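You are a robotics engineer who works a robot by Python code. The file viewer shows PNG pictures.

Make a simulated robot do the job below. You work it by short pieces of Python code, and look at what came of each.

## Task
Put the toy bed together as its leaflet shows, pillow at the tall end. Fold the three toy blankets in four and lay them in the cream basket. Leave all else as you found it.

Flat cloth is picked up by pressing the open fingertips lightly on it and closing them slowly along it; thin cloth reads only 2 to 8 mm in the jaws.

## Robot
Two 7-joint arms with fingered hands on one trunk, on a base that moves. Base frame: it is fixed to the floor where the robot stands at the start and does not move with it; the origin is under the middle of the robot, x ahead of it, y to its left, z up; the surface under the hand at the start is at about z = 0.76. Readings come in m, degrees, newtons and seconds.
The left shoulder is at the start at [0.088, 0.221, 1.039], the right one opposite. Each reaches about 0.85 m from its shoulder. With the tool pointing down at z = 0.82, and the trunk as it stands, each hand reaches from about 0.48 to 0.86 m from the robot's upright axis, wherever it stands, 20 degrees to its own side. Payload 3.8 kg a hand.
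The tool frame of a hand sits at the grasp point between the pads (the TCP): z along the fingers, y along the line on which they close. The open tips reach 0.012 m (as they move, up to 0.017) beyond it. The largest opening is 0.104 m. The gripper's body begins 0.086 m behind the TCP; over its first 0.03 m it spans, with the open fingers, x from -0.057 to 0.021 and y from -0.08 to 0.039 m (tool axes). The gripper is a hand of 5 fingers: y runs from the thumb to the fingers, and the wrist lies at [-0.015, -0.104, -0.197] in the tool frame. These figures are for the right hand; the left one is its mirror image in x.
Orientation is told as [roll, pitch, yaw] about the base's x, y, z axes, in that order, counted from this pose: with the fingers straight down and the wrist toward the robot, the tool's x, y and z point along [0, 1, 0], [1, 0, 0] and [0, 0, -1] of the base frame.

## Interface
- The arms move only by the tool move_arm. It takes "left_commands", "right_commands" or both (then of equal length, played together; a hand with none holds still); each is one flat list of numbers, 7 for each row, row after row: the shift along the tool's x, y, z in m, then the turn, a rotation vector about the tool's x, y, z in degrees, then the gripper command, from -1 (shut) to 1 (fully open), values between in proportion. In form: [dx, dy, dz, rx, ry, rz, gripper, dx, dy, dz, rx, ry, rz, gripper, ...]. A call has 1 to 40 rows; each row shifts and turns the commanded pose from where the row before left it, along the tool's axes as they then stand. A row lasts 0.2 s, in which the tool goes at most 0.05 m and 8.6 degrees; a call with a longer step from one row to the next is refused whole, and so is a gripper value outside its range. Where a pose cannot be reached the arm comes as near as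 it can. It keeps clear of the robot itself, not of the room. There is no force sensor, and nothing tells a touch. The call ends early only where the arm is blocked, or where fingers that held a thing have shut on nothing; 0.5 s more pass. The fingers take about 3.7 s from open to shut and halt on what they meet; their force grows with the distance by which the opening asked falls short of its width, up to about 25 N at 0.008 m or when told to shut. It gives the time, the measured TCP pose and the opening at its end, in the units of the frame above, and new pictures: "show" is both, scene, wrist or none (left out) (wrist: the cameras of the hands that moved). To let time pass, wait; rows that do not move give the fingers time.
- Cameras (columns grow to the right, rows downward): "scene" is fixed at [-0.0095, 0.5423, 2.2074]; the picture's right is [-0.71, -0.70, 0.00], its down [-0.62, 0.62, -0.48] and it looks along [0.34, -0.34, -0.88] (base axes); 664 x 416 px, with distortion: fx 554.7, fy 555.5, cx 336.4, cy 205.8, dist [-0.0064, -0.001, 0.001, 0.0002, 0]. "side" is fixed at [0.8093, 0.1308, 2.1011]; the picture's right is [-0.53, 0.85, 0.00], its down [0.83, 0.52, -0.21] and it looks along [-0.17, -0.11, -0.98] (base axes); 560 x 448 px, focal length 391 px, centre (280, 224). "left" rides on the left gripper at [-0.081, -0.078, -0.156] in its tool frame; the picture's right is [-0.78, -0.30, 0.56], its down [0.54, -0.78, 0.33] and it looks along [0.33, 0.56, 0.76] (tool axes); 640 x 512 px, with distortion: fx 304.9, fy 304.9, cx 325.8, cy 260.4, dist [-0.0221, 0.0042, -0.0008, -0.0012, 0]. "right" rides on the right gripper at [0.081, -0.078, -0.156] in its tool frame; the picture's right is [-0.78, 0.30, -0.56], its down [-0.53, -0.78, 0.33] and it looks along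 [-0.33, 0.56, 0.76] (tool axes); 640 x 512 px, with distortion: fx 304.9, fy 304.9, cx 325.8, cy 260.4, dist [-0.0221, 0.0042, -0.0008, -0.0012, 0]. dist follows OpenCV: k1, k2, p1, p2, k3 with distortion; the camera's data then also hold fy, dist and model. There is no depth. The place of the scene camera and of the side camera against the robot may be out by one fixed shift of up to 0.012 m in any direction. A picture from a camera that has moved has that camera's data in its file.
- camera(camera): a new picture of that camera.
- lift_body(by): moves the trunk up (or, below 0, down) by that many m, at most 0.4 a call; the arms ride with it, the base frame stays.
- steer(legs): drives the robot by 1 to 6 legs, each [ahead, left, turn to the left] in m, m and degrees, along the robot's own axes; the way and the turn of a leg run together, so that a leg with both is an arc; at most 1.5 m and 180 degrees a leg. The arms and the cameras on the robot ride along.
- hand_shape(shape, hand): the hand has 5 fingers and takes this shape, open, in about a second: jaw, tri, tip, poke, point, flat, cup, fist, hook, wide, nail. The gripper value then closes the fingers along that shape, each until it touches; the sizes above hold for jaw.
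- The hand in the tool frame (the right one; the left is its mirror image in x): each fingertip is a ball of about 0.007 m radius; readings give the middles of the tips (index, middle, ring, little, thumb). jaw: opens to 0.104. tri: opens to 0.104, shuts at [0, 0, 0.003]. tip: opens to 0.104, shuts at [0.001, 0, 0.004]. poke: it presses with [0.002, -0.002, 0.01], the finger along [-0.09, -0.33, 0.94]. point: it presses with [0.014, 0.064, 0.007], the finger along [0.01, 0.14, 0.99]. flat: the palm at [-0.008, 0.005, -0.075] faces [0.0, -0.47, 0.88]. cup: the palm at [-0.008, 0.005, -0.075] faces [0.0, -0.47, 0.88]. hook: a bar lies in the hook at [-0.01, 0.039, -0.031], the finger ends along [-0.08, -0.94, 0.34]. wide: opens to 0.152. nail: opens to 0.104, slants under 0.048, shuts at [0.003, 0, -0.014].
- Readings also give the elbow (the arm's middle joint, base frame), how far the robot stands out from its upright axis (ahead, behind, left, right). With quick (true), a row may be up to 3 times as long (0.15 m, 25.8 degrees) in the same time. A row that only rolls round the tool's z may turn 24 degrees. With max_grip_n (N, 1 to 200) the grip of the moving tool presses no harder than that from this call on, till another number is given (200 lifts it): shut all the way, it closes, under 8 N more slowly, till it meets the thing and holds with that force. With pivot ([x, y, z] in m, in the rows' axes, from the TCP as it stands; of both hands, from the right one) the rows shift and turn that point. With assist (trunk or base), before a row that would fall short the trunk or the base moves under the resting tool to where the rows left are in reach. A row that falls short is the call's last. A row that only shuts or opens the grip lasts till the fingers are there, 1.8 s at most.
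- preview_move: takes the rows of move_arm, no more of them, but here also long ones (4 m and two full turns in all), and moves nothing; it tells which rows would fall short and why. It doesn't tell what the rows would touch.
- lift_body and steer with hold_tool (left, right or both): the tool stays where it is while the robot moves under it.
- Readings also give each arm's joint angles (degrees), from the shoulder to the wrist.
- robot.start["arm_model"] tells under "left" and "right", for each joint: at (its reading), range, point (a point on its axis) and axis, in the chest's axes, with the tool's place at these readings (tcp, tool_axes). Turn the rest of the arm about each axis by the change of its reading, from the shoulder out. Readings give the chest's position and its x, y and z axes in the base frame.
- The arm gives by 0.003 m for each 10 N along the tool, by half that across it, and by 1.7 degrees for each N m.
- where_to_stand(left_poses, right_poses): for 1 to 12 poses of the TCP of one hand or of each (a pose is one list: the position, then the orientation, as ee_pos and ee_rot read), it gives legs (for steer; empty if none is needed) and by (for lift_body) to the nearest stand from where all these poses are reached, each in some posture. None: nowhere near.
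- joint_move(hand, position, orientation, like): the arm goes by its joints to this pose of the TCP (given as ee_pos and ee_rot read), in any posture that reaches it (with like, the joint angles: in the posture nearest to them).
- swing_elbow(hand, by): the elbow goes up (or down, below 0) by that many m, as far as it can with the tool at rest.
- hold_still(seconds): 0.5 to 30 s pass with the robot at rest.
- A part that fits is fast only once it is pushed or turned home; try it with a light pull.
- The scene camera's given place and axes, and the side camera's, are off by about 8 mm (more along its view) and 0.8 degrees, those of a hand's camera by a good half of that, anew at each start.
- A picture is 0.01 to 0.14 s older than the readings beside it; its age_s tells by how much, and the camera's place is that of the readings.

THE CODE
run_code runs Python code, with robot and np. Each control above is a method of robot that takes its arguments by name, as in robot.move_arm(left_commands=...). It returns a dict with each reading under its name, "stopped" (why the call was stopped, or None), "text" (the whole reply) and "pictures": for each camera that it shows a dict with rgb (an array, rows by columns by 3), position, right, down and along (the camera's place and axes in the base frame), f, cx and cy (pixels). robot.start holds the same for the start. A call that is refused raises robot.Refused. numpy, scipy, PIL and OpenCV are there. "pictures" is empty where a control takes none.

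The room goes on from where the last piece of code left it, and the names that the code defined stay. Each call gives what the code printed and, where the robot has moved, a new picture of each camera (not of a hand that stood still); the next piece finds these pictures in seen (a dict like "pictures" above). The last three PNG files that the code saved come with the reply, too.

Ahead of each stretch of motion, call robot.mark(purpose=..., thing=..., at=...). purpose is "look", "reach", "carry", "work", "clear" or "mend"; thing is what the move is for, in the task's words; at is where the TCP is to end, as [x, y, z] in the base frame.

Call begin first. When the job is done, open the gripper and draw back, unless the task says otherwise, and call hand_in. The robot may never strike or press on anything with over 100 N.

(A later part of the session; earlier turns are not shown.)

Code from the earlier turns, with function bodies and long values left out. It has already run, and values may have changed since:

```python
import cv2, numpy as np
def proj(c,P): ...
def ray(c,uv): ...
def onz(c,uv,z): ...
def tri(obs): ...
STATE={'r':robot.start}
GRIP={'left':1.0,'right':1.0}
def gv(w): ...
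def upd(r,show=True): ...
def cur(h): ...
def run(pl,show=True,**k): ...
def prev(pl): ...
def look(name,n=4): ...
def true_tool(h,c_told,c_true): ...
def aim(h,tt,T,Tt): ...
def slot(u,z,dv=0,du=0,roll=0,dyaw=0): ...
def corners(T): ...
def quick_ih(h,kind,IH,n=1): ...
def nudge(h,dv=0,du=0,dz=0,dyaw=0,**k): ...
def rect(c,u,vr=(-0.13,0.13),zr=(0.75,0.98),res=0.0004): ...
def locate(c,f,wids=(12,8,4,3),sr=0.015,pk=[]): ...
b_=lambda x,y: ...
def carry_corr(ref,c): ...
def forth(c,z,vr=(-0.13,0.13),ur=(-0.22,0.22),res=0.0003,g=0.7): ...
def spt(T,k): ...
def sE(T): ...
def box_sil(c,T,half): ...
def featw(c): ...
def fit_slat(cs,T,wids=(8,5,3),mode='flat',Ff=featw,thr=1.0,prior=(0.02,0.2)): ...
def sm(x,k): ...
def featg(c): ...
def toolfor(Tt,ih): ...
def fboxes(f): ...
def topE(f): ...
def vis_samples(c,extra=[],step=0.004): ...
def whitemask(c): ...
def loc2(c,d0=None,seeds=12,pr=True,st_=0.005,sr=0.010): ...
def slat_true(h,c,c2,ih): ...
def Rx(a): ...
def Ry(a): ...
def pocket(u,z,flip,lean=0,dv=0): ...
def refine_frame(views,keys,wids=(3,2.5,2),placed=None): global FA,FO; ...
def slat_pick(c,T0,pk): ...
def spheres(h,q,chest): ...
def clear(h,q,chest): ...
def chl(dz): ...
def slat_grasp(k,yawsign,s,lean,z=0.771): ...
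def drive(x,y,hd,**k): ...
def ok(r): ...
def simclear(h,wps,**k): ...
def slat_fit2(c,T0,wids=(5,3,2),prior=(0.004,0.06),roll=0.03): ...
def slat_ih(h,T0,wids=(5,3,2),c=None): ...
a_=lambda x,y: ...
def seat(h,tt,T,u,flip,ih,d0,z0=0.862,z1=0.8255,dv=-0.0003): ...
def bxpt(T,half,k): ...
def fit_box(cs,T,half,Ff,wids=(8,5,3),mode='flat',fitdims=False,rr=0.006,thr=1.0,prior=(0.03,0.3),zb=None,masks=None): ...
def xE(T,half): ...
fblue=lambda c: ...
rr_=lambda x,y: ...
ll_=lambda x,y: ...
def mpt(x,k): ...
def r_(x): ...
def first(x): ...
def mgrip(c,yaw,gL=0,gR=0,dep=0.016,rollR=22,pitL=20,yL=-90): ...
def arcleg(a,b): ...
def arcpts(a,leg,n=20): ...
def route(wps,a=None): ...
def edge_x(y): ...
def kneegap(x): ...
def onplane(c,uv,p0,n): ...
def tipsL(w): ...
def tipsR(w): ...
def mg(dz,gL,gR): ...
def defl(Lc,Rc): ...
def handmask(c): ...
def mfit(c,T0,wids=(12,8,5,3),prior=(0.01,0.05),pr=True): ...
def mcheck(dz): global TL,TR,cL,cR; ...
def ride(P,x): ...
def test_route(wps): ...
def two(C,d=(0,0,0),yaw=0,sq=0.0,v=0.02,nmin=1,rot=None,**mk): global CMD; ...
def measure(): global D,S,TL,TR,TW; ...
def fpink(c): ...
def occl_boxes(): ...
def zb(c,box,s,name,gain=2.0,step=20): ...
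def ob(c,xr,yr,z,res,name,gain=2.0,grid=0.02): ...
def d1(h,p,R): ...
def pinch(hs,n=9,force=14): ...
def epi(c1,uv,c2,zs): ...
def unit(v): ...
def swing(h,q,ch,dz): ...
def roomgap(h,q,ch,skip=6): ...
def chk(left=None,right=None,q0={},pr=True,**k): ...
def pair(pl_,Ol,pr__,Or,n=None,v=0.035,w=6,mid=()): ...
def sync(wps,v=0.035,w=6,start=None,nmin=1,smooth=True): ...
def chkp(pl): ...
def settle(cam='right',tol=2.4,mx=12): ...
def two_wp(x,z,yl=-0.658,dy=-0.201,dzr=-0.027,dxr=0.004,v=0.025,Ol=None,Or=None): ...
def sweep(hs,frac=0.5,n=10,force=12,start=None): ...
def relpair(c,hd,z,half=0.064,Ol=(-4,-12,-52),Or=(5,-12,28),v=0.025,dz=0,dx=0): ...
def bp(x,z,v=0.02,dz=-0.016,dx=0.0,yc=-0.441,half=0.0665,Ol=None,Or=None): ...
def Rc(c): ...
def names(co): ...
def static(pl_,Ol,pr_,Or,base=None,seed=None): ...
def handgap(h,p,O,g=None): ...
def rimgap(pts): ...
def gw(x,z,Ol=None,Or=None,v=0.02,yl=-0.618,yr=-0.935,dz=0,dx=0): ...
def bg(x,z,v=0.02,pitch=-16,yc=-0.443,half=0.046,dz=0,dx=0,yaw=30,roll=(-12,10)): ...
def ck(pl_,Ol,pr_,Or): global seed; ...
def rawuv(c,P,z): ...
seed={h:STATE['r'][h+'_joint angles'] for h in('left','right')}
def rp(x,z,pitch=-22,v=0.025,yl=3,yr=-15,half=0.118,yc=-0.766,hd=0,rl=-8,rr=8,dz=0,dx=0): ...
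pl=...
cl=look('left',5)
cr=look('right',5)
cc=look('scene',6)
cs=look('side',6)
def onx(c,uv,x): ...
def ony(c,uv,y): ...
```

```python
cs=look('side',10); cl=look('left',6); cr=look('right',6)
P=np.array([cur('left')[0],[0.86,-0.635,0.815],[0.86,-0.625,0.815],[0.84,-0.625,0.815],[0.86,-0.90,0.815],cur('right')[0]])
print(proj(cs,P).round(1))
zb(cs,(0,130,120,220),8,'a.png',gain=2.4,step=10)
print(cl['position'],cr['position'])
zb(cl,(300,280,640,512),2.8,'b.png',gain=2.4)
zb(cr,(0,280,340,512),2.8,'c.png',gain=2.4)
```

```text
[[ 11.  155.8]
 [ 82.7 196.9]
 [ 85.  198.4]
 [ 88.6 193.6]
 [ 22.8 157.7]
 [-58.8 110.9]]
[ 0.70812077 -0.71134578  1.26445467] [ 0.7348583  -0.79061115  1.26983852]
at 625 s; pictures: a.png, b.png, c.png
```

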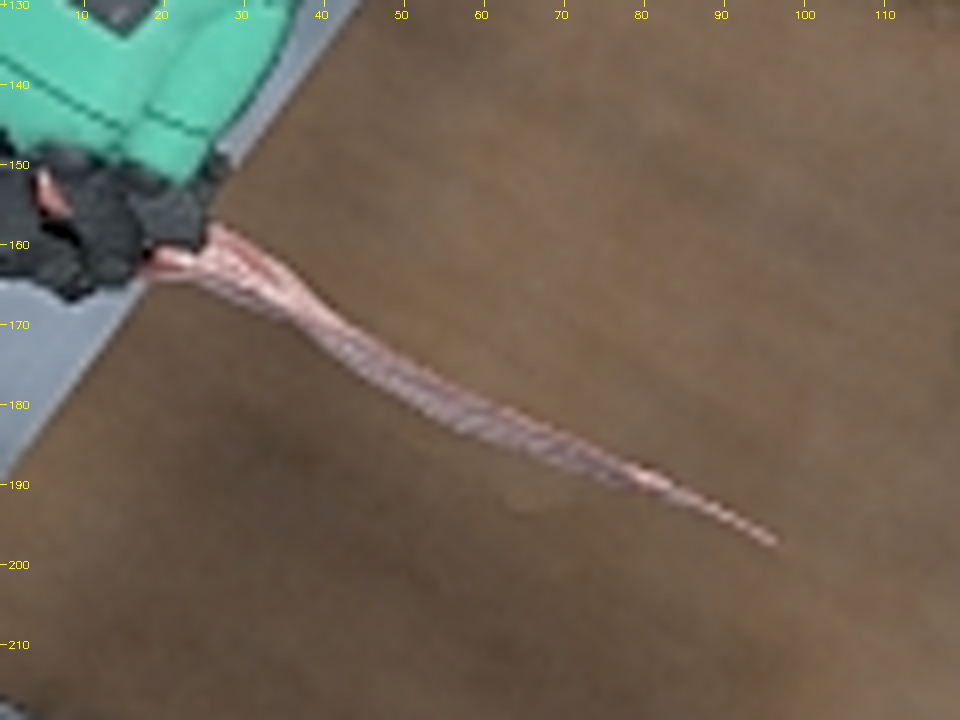

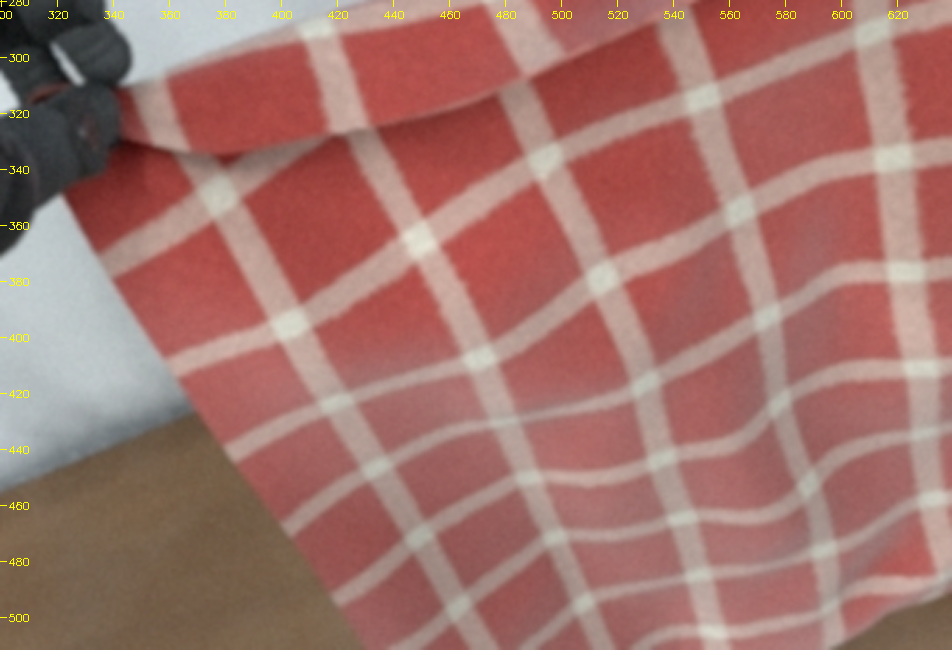

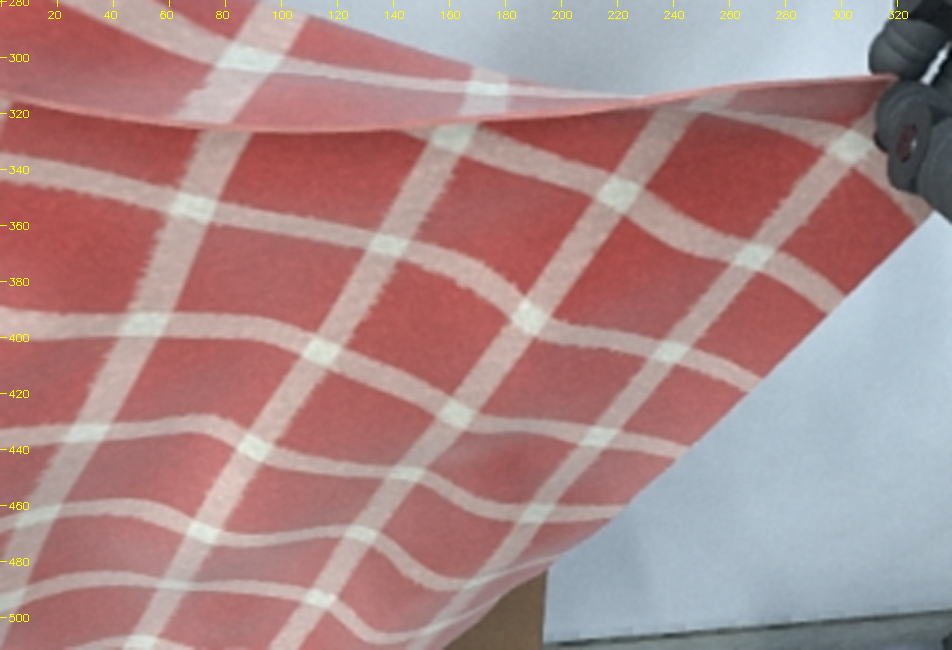

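```python
def rp(x,z,pitch=-22,v=0.025,yl=3,yr=-15,half=0.1245,yc=-0.766,hd=0,rl=-8,rr=8,dz=-0.013,dx=0):
    return relpair([x,yc],hd,z,half,(rl,pitch,yl),(rr,pitch,yr),v,dz,dx)
pl=sync([rp(0.885,1.132,-24,0.008)])
chkp(pl)
robot.mark(purpose='work',thing='red toy blanket (first fold)',at=[0.885,-0.766,1.132])
r=run(pl); settle('left')
cl=look('left',5); cr=look('right',5); cc=look('scene',6); cs=look('side',6)
zb(cl,(290,180,640,512),2.6,'a.png',gain=2.3)
zb(cr,(0,200,350,512),2.6,'b.png',gain=2.3)
zb(cs,(0,130,120,230),8,'c.png',gain=2.4,step=10)
```

```text
7 rows; gaps L,R,between, -err [ 0.211  0.247  0.026 -0.   ] {'left': ([129.0, 23.0, -86.0, 77.0, 52.0, -80.0, 73.0], [0.59, -0.32, 1.16]), 'right': ([121.0, 29.0, -75.0, 60.0, 66.0, -60.0, 34.0], [0.42, -0.95, 1.12])}
hand distance [0.2352 0.2493 0.2493]
t 626.7 stopped: None base [0.1775, -0.5285, -15.2] chest [0.2231, -0.5407, 1.054]
  left [0.8853, -0.6407, 1.1251] [-8.0, -24.0, 2.9] w 0.004 q [132.0, 23.5, -91.2, 77.3, 56.1, -77.7, 74.4] elb [0.583, -0.3169, 1.1681]
  right [0.885, -0.8899, 1.1379] [8.1, -24.2, -14.9] w 0.009 q [123.2, 30.1, -78.5, 60.5, 67.8, -58.7, 35.2] elb [0.4139, -0.947, 1.1301]
   ["left joints allow a turn about the tool's z of: [100.0, -60.0]", "right joints allow a turn about the tool's z of: [60.0, -50.0]"]
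settle 6 0
at 627 s; pictures: scene, right, left, side, a.png, b.png, c.png
```

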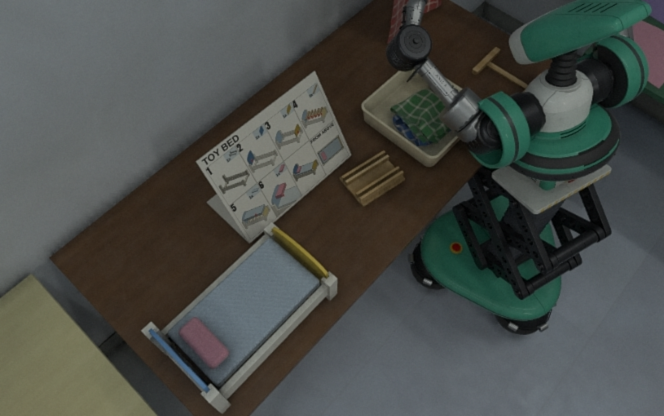

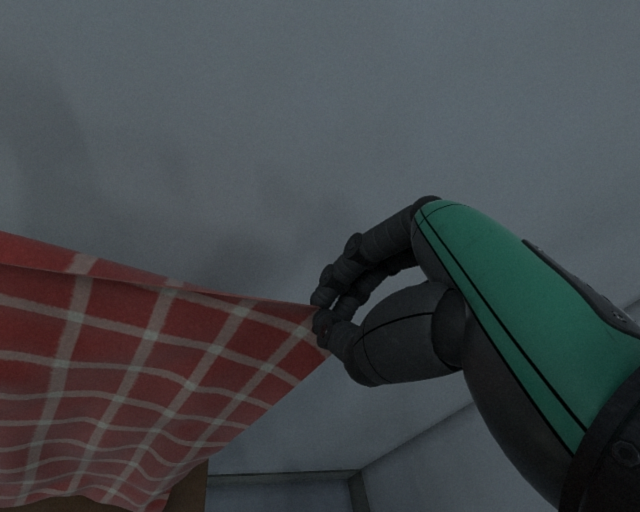

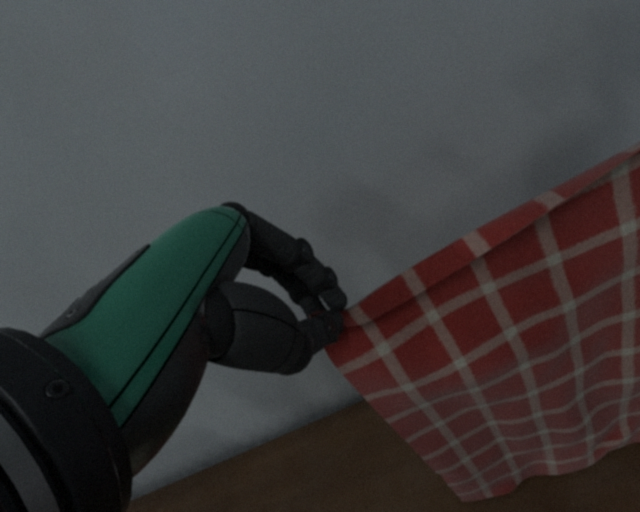

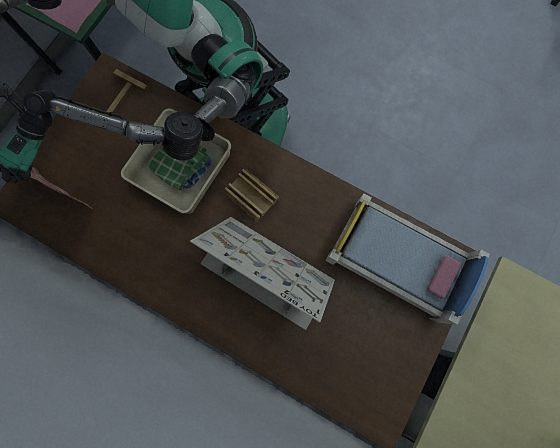

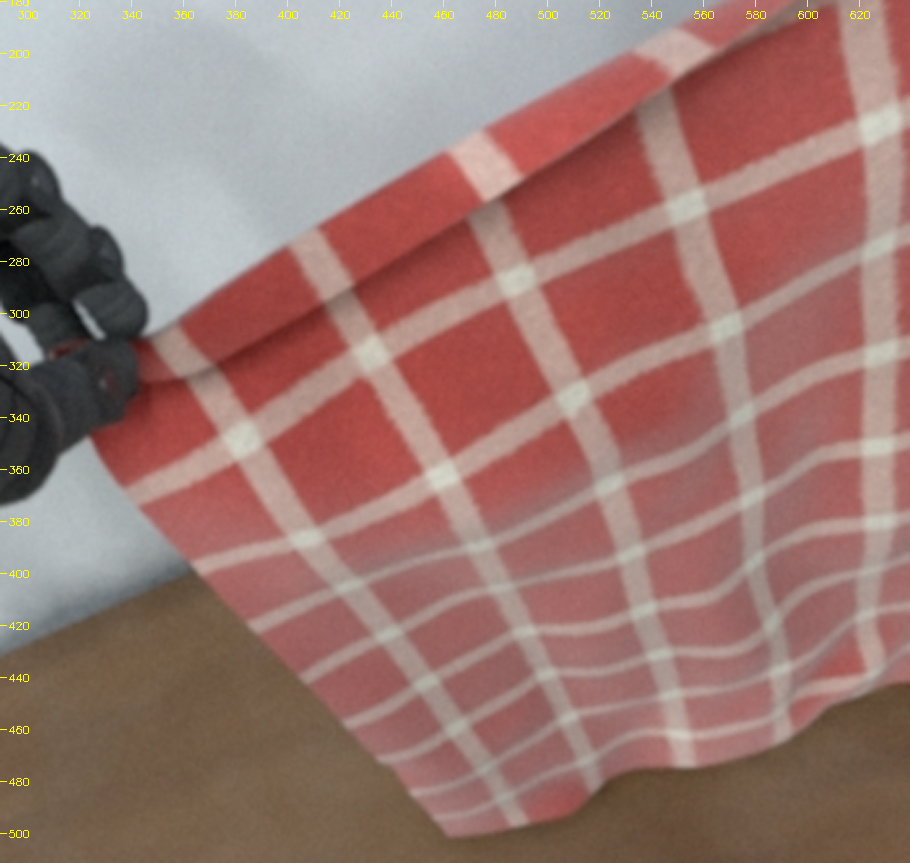

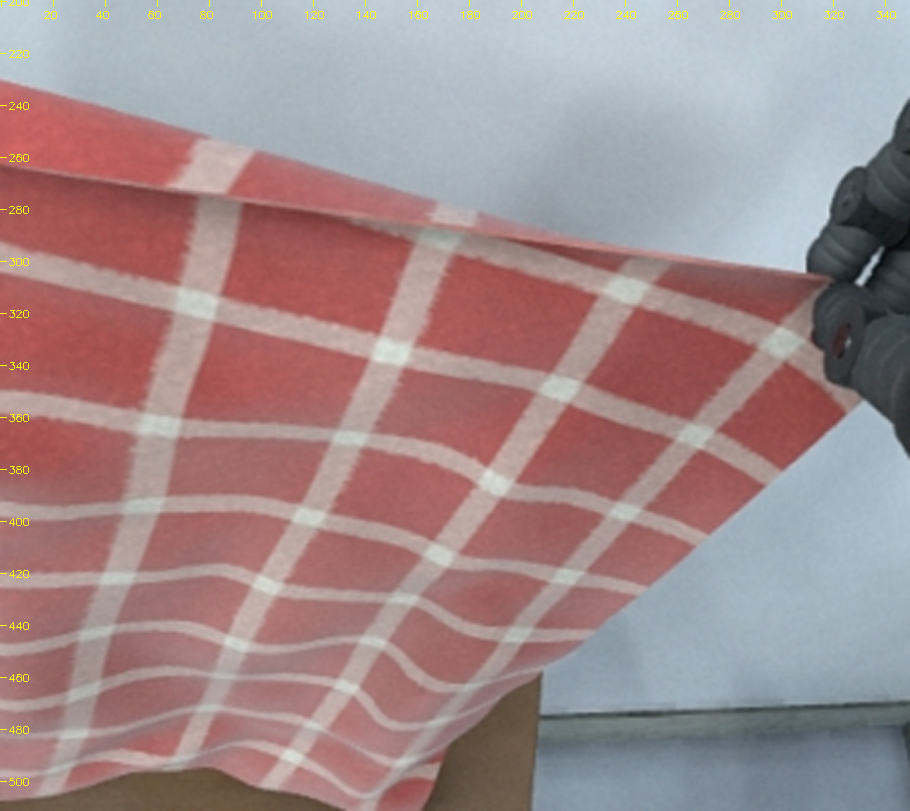

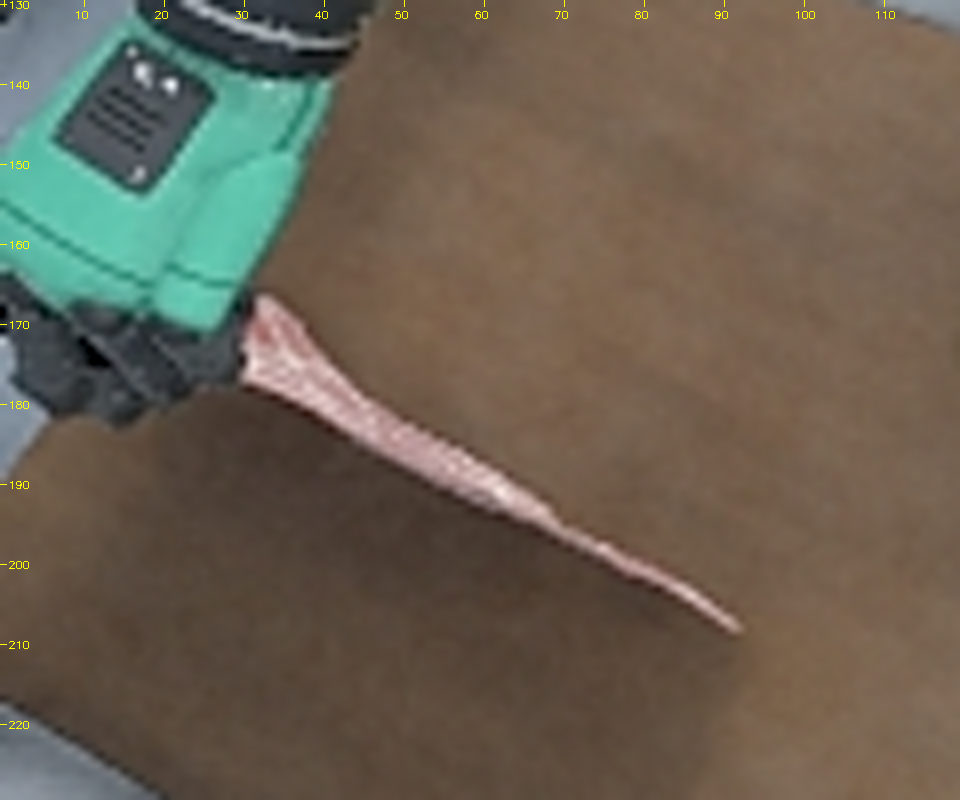

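```python
print('BL',tri([(cl,(462,501)),(cs,(92,208))]))
print('mid bottom',tri([(cl,(592,464)),(cr,(20,504))]))
print('5th bottom',tri([(cl,(626,443)),(cr,(70,494))]))
for a,b in[((553,258),(74,316)),((568,305),(59,364)),((575,339),(53,394)),((579,371),(45,421)),((587,418),(33,465)),((590,456),(22,496))]: print(tri([(cl,a),(cr,b)]))
```

```text
BL (array([ 0.87380888, -0.60857897,  0.76863794]), [[-0.4, -2.7], [0.7, -0.4]])
mid bottom (array([ 0.86532383, -0.75200758,  0.81141633]), [[-3.2, -3.7], [-1.3, 4.6]])
5th bottom (array([ 0.87126833, -0.78805339,  0.82040813]), [[-3.3, -3.2], [-0.8, 3.9]])
(array([ 0.8850546 , -0.76606686,  1.08694607]), [[-3.8, -3.3], [-0.8, 5.1]])
(array([ 0.87688299, -0.76486828,  1.05198305]), [[-3.5, -3.0], [-0.8, 4.5]])
(array([ 0.87562506, -0.76406585,  1.01676615]), [[-3.8, -3.5], [-1.0, 5.0]])
(array([ 0.87440795, -0.76168187,  0.97778631]), [[-4.0, -3.9], [-1.2, 5.3]])
(array([ 0.86963668, -0.7584686 ,  0.90667793]), [[-3.1, -3.2], [-1.0, 4.2]])
(array([ 0.86711297, -0.75256646,  0.8290559 ]), [[-3.4, -3.9], [-1.4, 4.9]])
at 627 s; pictures: none, as the robot has not moved
```

```python
YC=-0.797
pl=sync([rp(0.895,1.128,-24,0.012,yc=YC,dz=-0.017),
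         rp(0.872,1.101,-23,0.014,yc=YC,dz=-0.017),
         rp(0.815,1.079,-20,0.018,yc=YC,dz=-0.017,dx=0.003),
         rp(0.642,0.910,-4,0.02,yc=YC,dz=-0.014,dx=0.008)])
chkp(pl); print(prev(pl))
robot.mark(purpose='work',thing='red toy blanket (first fold)',at=[0.642,YC,0.91])
r=run(pl)
cl=look('left',5); cr=look('right',5); cc=look('scene',6); cs=look('side',8)
ob(cs,(0.58,0.96),(-1.0,-0.56),0.763,0.0005,'a.png',gain=2.0)
ob(cl,(0.58,0.96),(-1.0,-0.56),0.765,0.0005,'b.png',gain=2.3)
ob(cr,(0.58,0.96),(-1.0,-0.56),0.763,0.0005,'c.png',gain=2.3)
```

```text
23 rows; gaps L,R,between, -err [ 0.18   0.219  0.044 -0.   ] {'left': ([125.0, 24.0, -99.0, 119.0, 65.0, -90.0, 116.0], [0.6, -0.32, 1.13]), 'right': ([102.0, 78.0, -76.0, 121.0, 71.0, -65.0, 49.0], [0.21, -1.06, 1.05])}
hand distance [0.2495 0.2496 0.2495]
23 rows: ['every row is in reach']
True
t 632.5 stopped: None base [0.1775, -0.5285, -15.2] chest [0.2237, -0.5408, 1.0522]
  left [0.6456, -0.6735, 0.9029] [-7.7, -3.8, 3.3] w 0.0036 q [120.9, 24.0, -94.7, 118.5, 62.7, -94.2, 114.5] elb [0.603, -0.3191, 1.113]
  right [0.6371, -0.9228, 0.9178] [8.0, -3.7, -15.2] w 0.009 q [110.5, 78.6, -84.1, 120.9, 72.6, -64.2, 49.0] elb [0.2119, -1.0571, 1.0518]
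   ["left joints allow a turn about the tool's z of: [260.0, -70.0]", "right joints allow a turn about the tool's z of: [140.0, -190.0]"]
at 633 s; pictures: scene, right, left, side, a.png, b.png, c.png
```

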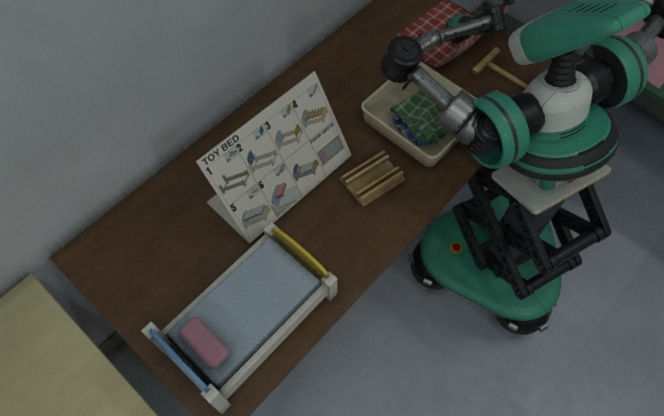

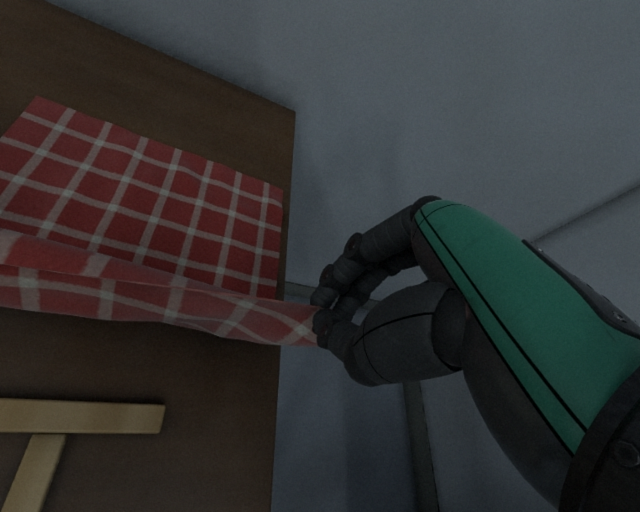

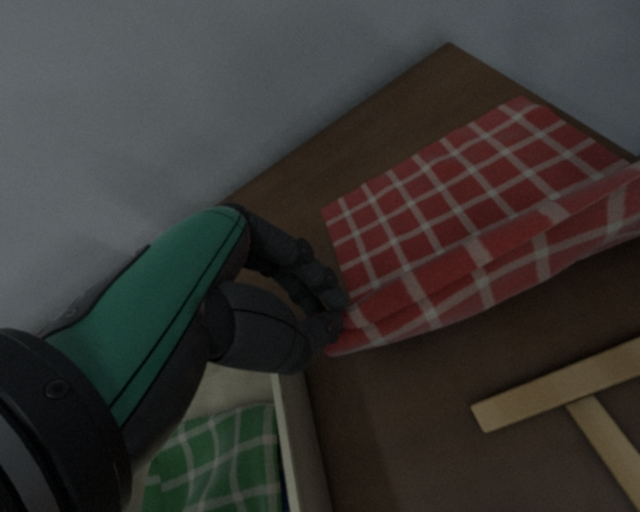

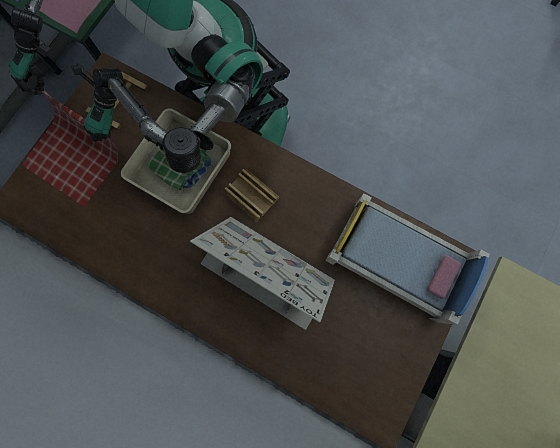

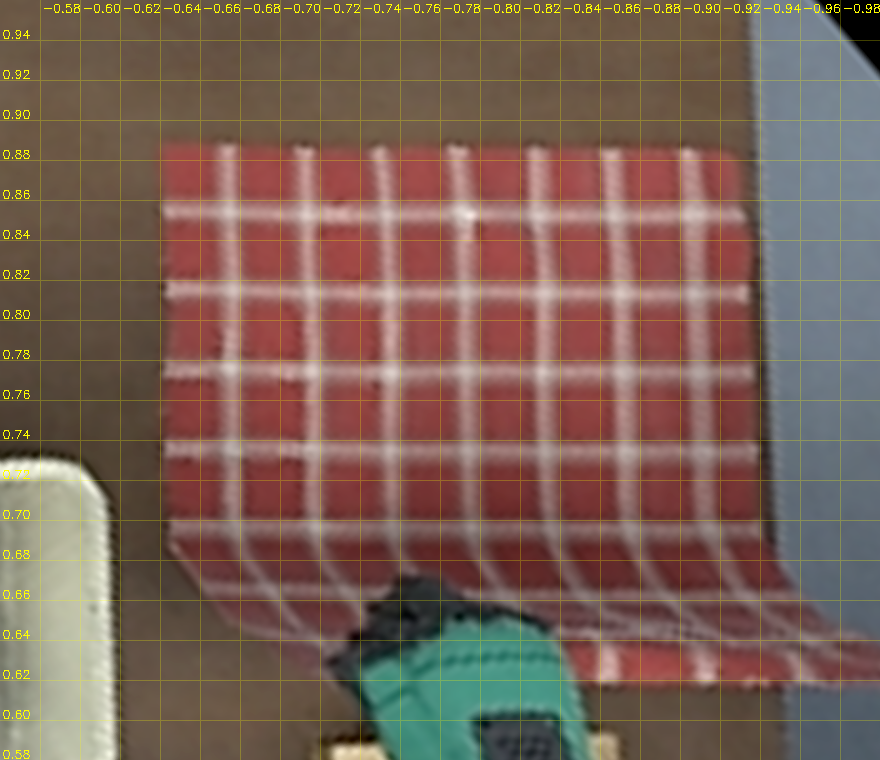

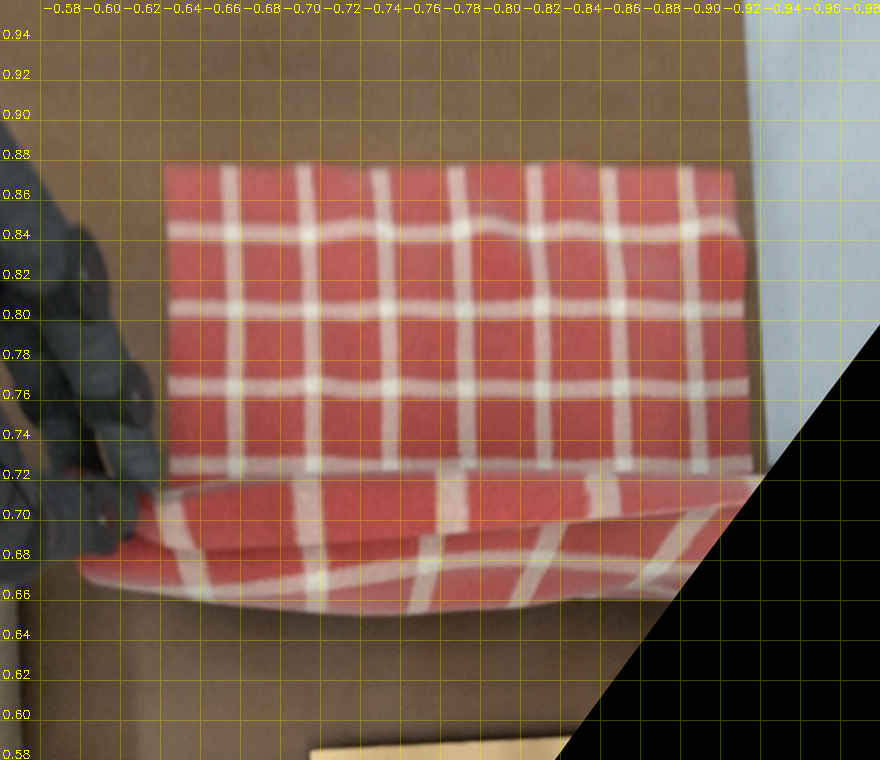

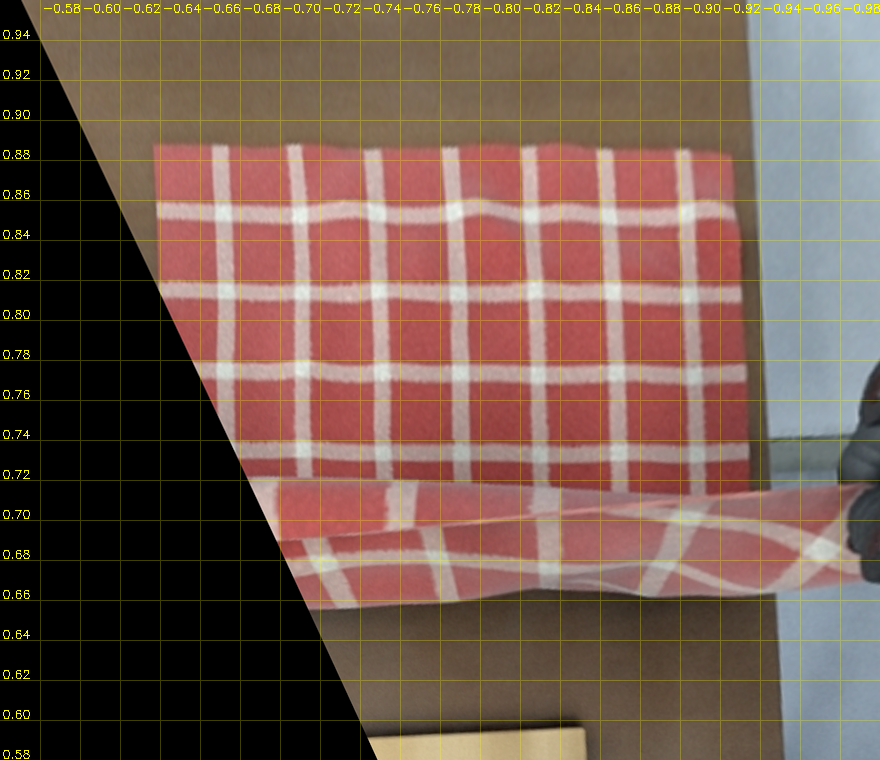

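```python
seed={h:STATE['r'][h+'_joint angles'] for h in('left','right')}
for pL,pR,x in[(12,3,0),(12,-3,0),(8,-8,0.035)]:
    ck((0.856+x,-0.661,0.786),[-8,pL,3],(0.874+x,-0.909,0.784),[8,pR,-15])
for yw in(-70,-80,-90):
    ck((0.862,-0.657,0.7725),[0,-3,yw],(0.70,-0.80,0.9),[4,0,-60])
```

```text
gapL 0.101 gapR 0.097 between 0.064 (np.int64(-6), np.int64(-6)) [0. 0.] [105.  19. -97.  65.  71. -67.  74.] [ 99.  25. -87.  46.  79. -51.  26.]
    rim 0.116 0.281 dist 0.249
gapL 0.101 gapR 0.090 between 0.061 (np.int64(-6), np.int64(-6)) [0. 0.] [105.  19. -97.  65.  71. -67.  74.] [ 98.  30. -89.  56.  72. -45.  35.]
    rim 0.116 0.269 dist 0.249
gapL 0.104 gapR 0.082 between 0.058 (np.int64(-6), np.int64(-6)) [0. 0.] [104.  15. -97.  57.  69. -64.  70.] [ 97.  24. -88.  45.  71. -39.  31.]
    rim 0.136 0.272 dist 0.249
gapL 0.069 gapR 0.198 between 0.120 (np.int64(-6), np.int64(-6)) [0. 0.] [101.  26. -96.  61. 108. -44. -28.] [ 114.   36.  -90.  105.   61. -103.  110.]
    rim 0.087 0.21 dist 0.251
gapL 0.071 gapR 0.198 between 0.132 (np.int64(-6), np.int64(-6)) [0. 0.] [ 99.  23. -92.  53. 115. -51. -45.] [ 114.   36.  -90.  105.   61. -103.  110.]
    rim 0.084 0.21 dist 0.251
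gapL 0.076 gapR 0.198 between 0.146 (np.int64(-6), np.int64(-6)) [0. 0.] [ 98.  17. -89.  42. 120. -60. -61.] [ 114.   36.  -90.  105.   61. -103.  110.]
    rim 0.085 0.21 dist 0.251
at 633 s; pictures: none, as the robot has not moved
```

```python
def fw(xl,zl,pL,xr,zr,pR,v,yl=-0.662,yr=-0.911): return ((xl,yl,zl),(-8,pL,3),(xr,yr,zr),(8,pR,-15),v)
pl=sync([fw(0.75,0.897,4,0.758,0.908,0,0.022,-0.667,-0.916),fw(0.822,0.842,10,0.837,0.848,3,0.018),fw(0.856,0.793,12,0.874,0.790,4,0.012)])
chkp(pl); print(prev(pl))
robot.mark(purpose='work',thing='red toy blanket (first fold)',at=[0.865,-0.786,0.79])
r=run(pl)
cl=look('left',5); cr=look('right',5); cs=look('side',8)
ob(cs,(0.62,0.96),(-1.0,-0.58),0.766,0.00048,'a.png',gain=2.0)
zb(cl,(260,130,640,512),2.4,'b.png',gain=2.4)
zb(cr,(0,130,400,512),2.4,'c.png',gain=2.4)
```

```text
18 rows; gaps L,R,between, -err [ 0.107  0.104  0.057 -0.   ] {'left': ([103.0, 19.0, -92.0, 65.0, 68.0, -70.0, 73.0], [0.61, -0.35, 1.03]), 'right': ([97.0, 24.0, -80.0, 43.0, 74.0, -55.0, 24.0], [0.45, -0.92, 1.0])}
hand distance [0.2494 0.2499 0.2497]
18 rows: ['every row is in reach']
True
t 637.2 stopped: None base [0.1775, -0.5285, -15.2] chest [0.2236, -0.5409, 1.0529]
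  left [0.857, -0.6627, 0.7945] [-8.2, 11.4, 2.7] w 0.0036 q [105.4, 18.8, -96.5, 65.8, 70.7, -67.6, 73.7] elb [0.611, -0.3479, 1.038]
  right [0.8741, -0.9105, 0.7915] [8.1, 3.8, -14.6] w 0.009 q [99.4, 23.9, -86.6, 43.7, 80.2, -52.8, 24.1] elb [0.4459, -0.9249, 1.0139]
   ["left joints allow a turn about the tool's z of: [90.0, -40.0]", "right joints allow a turn about the tool's z of: [40.0, -20.0]"]
at 637 s; pictures: scene, right, left, side, a.png, b.png, c.png
```

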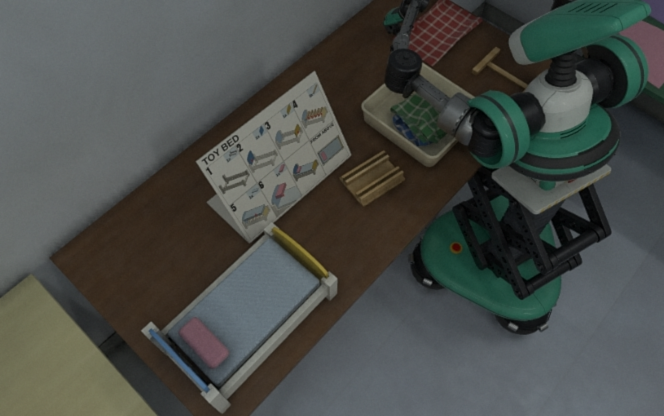

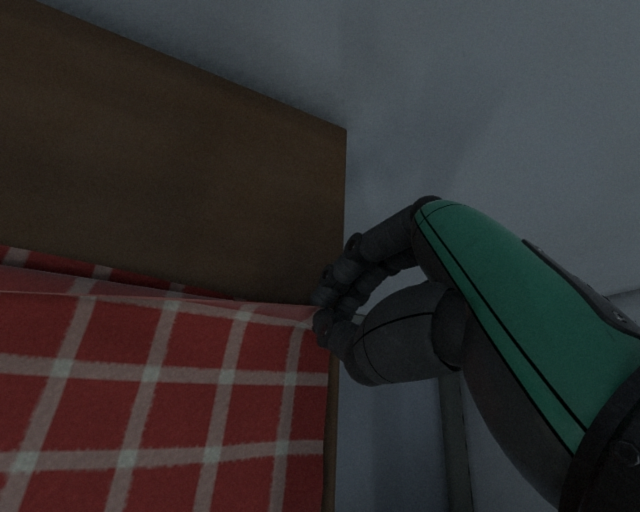

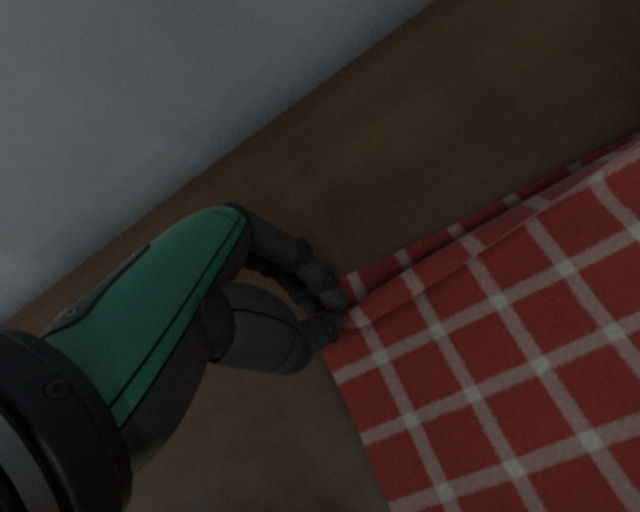

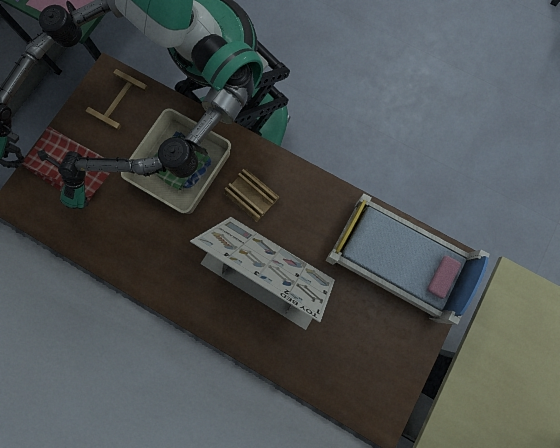

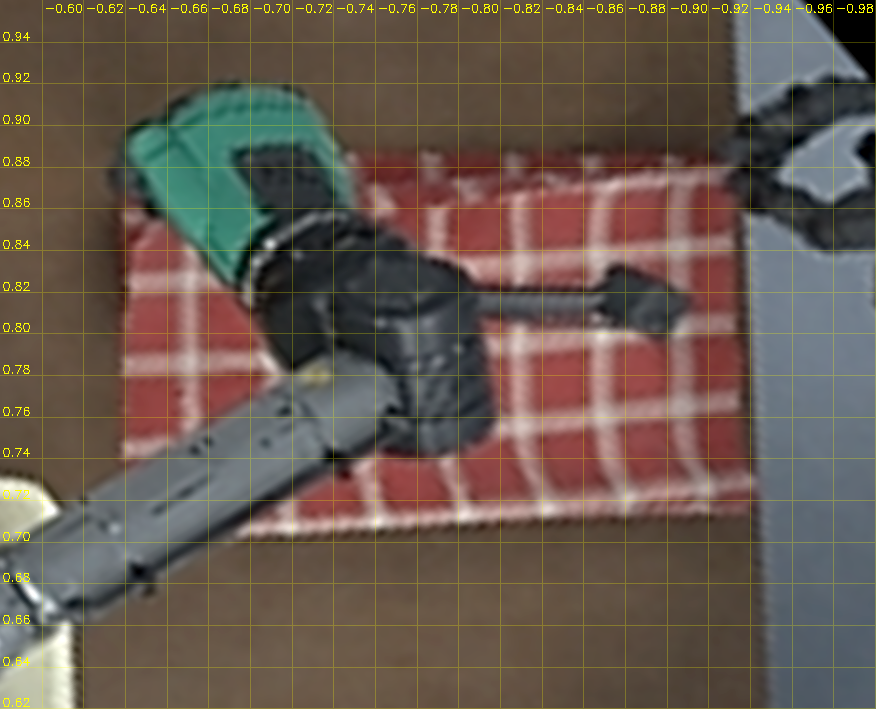

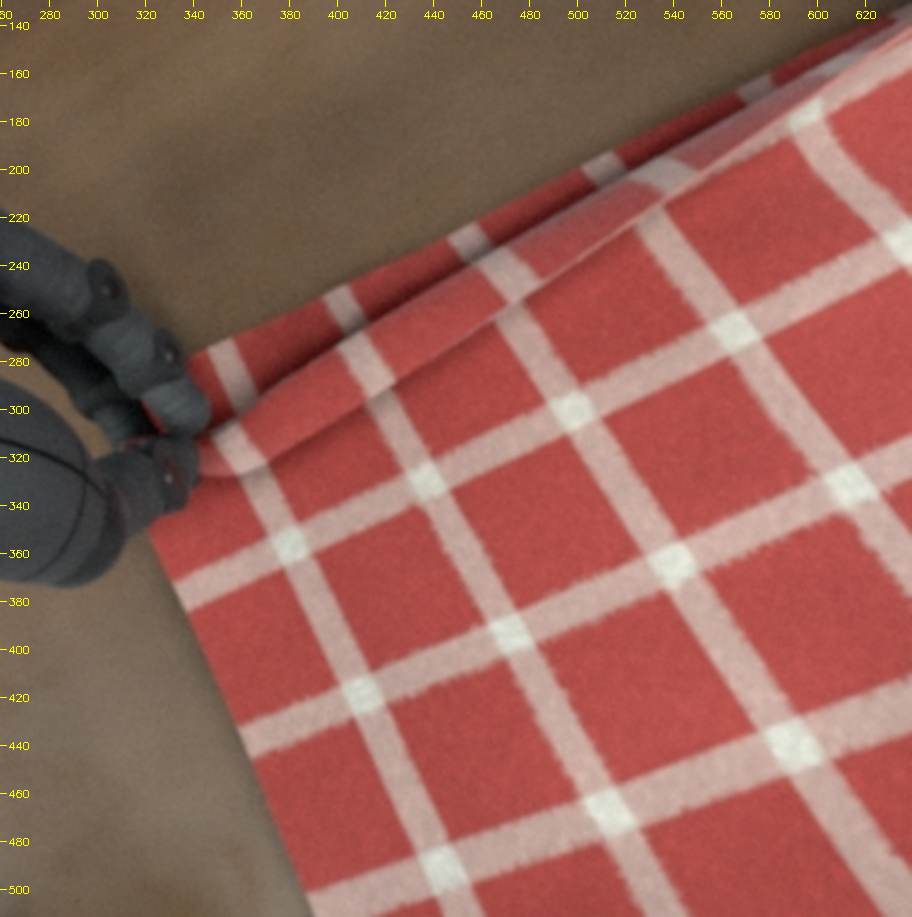

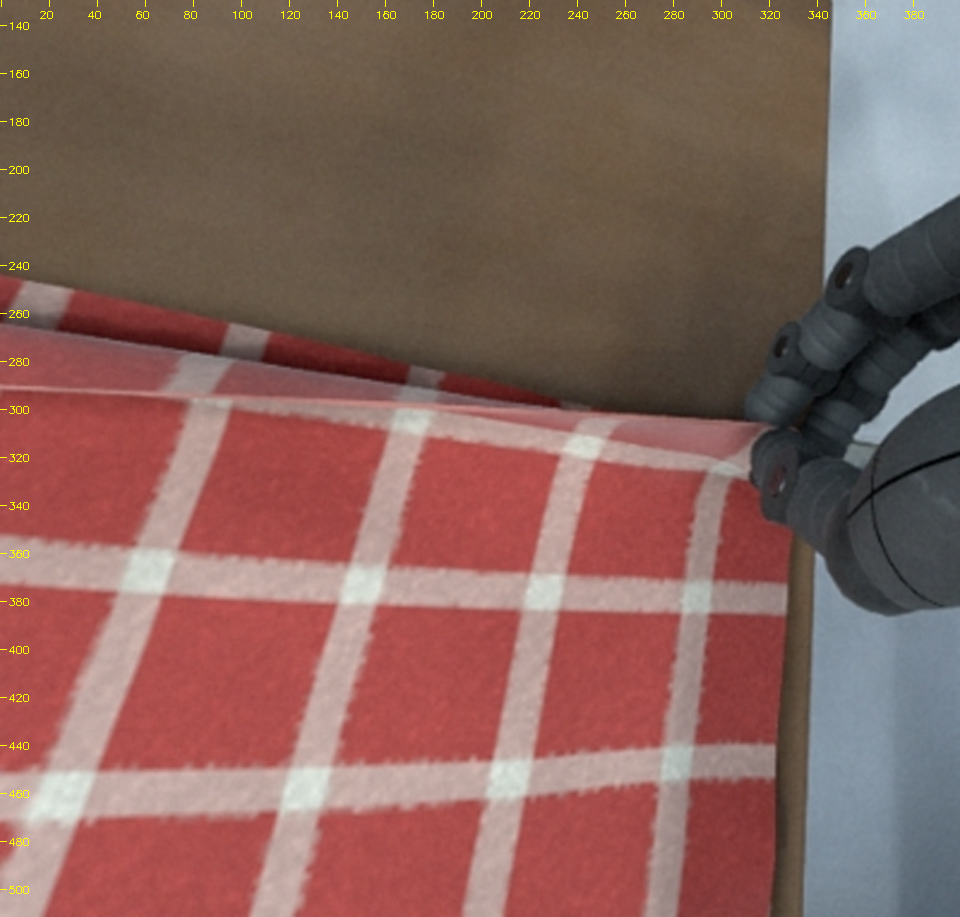

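```python
print('top s4 row2',tri([(cl,(565,267)),(cr,(61,367))]))
print('bottom s4 edge',tri([(cl,(510,196)),(cr,(102,266))]),'s3',tri([(cl,(454,224)),(cr,(19,249))]))
print('left cam bottom s1,s2',onz(cl,[(351,272),(400,250)],0.765).round(4))
print('left cam top s1 row2,row3 at z .785/.78',onz(cl,[(380,357)],0.786).round(4),onz(cl,[(410,419)],0.782).round(4))
print('right cam top s7 row2',onz(cr,[(289,378)],0.779).round(4),'s4',onz(cr,[(61,367)],0.779).round(4),'bottom s4,s5',onz(cr,[(102,266),(176,283)],0.763).round(4))
print('left cam top s4',onz(cl,[(565,267)],0.782).round(4),'bottom s4',onz(cl,[(510,196)],0.765).round(4))
```

```text
top s4 row2 (array([ 0.8279013 , -0.78882764,  0.77655096]), [[-3.0, -3.5], [-1.7, 5.4]])
bottom s4 edge (array([ 0.87850531, -0.78751479,  0.7763582 ]), [[-2.3, -3.7], [-1.3, 5.0]]) s3 (array([ 0.87817216, -0.75191108,  0.77617063]), [[-1.9, -3.1], [-1.4, 4.6]])
left cam bottom s1,s2 [[ 0.8816 -0.6767  0.765 ]
 [ 0.88   -0.7148  0.765 ]]
left cam top s1 row2,row3 at z .785/.78 [[ 0.8191 -0.6771  0.786 ]] [[ 0.7828 -0.6785  0.782 ]]
right cam top s7 row2 [[ 0.839  -0.8975  0.779 ]] s4 [[ 0.8302 -0.7893  0.779 ]] bottom s4,s5 [[ 0.8852 -0.7834  0.763 ]
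 [ 0.8849 -0.823   0.763 ]]
left cam top s4 [[ 0.8252 -0.787   0.782 ]] bottom s4 [[ 0.8794 -0.7913  0.765 ]]
at 637 s; pictures: none, as the robot has not moved
```

```python
pl=sync([fw(0.822,0.828,10,0.822,0.83,4,0.012,-0.664,-0.912),fw(0.845,0.786,13,0.849,0.782,7,0.01,-0.664,-0.912)])
chkp(pl)
robot.mark(purpose='work',thing='red toy blanket (first fold)',at=[0.847,-0.788,0.784])
r=run(pl,show=False)
g=gv(0.026)
robot.mark(purpose='clear',thing='red toy blanket',at=[0.88,-0.788,0.80])
r=robot.move_arm(left_commands=[0,0.004,0,0,0,0,g],right_commands=[0,0.002,0,0,0,0,g]); GRIP['left']=GRIP['right']=g; upd(r)
cl=look('left',5); cr=look('right',5)
zb(cl,(260,130,640,512),2.4,'b.png',gain=2.4)
zb(cr,(0,130,400,512),2.4,'c.png',gain=2.4)
```

```text
12 rows; gaps L,R,between, -err [ 0.099  0.099  0.064 -0.   ] {'left': ([101.0, 19.0, -91.0, 67.0, 67.0, -71.0, 74.0], [0.61, -0.35, 1.02]), 'right': ([96.0, 28.0, -82.0, 51.0, 75.0, -58.0, 27.0], [0.43, -0.94, 1.0])}
hand distance [0.248  0.2484 0.2481]
t 640.7 stopped: None base [0.1775, -0.5285, -15.2] chest [0.2235, -0.5408, 1.0533]
  left [0.8488, -0.6637, 0.7852] [-8.1, 13.6, 3.3] w 0.0202 q [103.6, 18.5, -94.9, 65.3, 70.8, -69.0, 73.6] elb [0.6108, -0.3501, 1.0308]
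  right [0.8511, -0.9119, 0.7807] [8.0, 7.0, -15.4] w 0.0202 q [98.9, 27.8, -87.5, 49.8, 79.9, -55.3, 27.4] elb [0.4339, -0.941, 1.013]
   ["left joints allow a turn about the tool's z of: [90.0, -40.0]", "right joints allow a turn about the tool's z of: [50.0, -30.0]"]
at 641 s; pictures: scene, right, left, side, b.png, c.png
```

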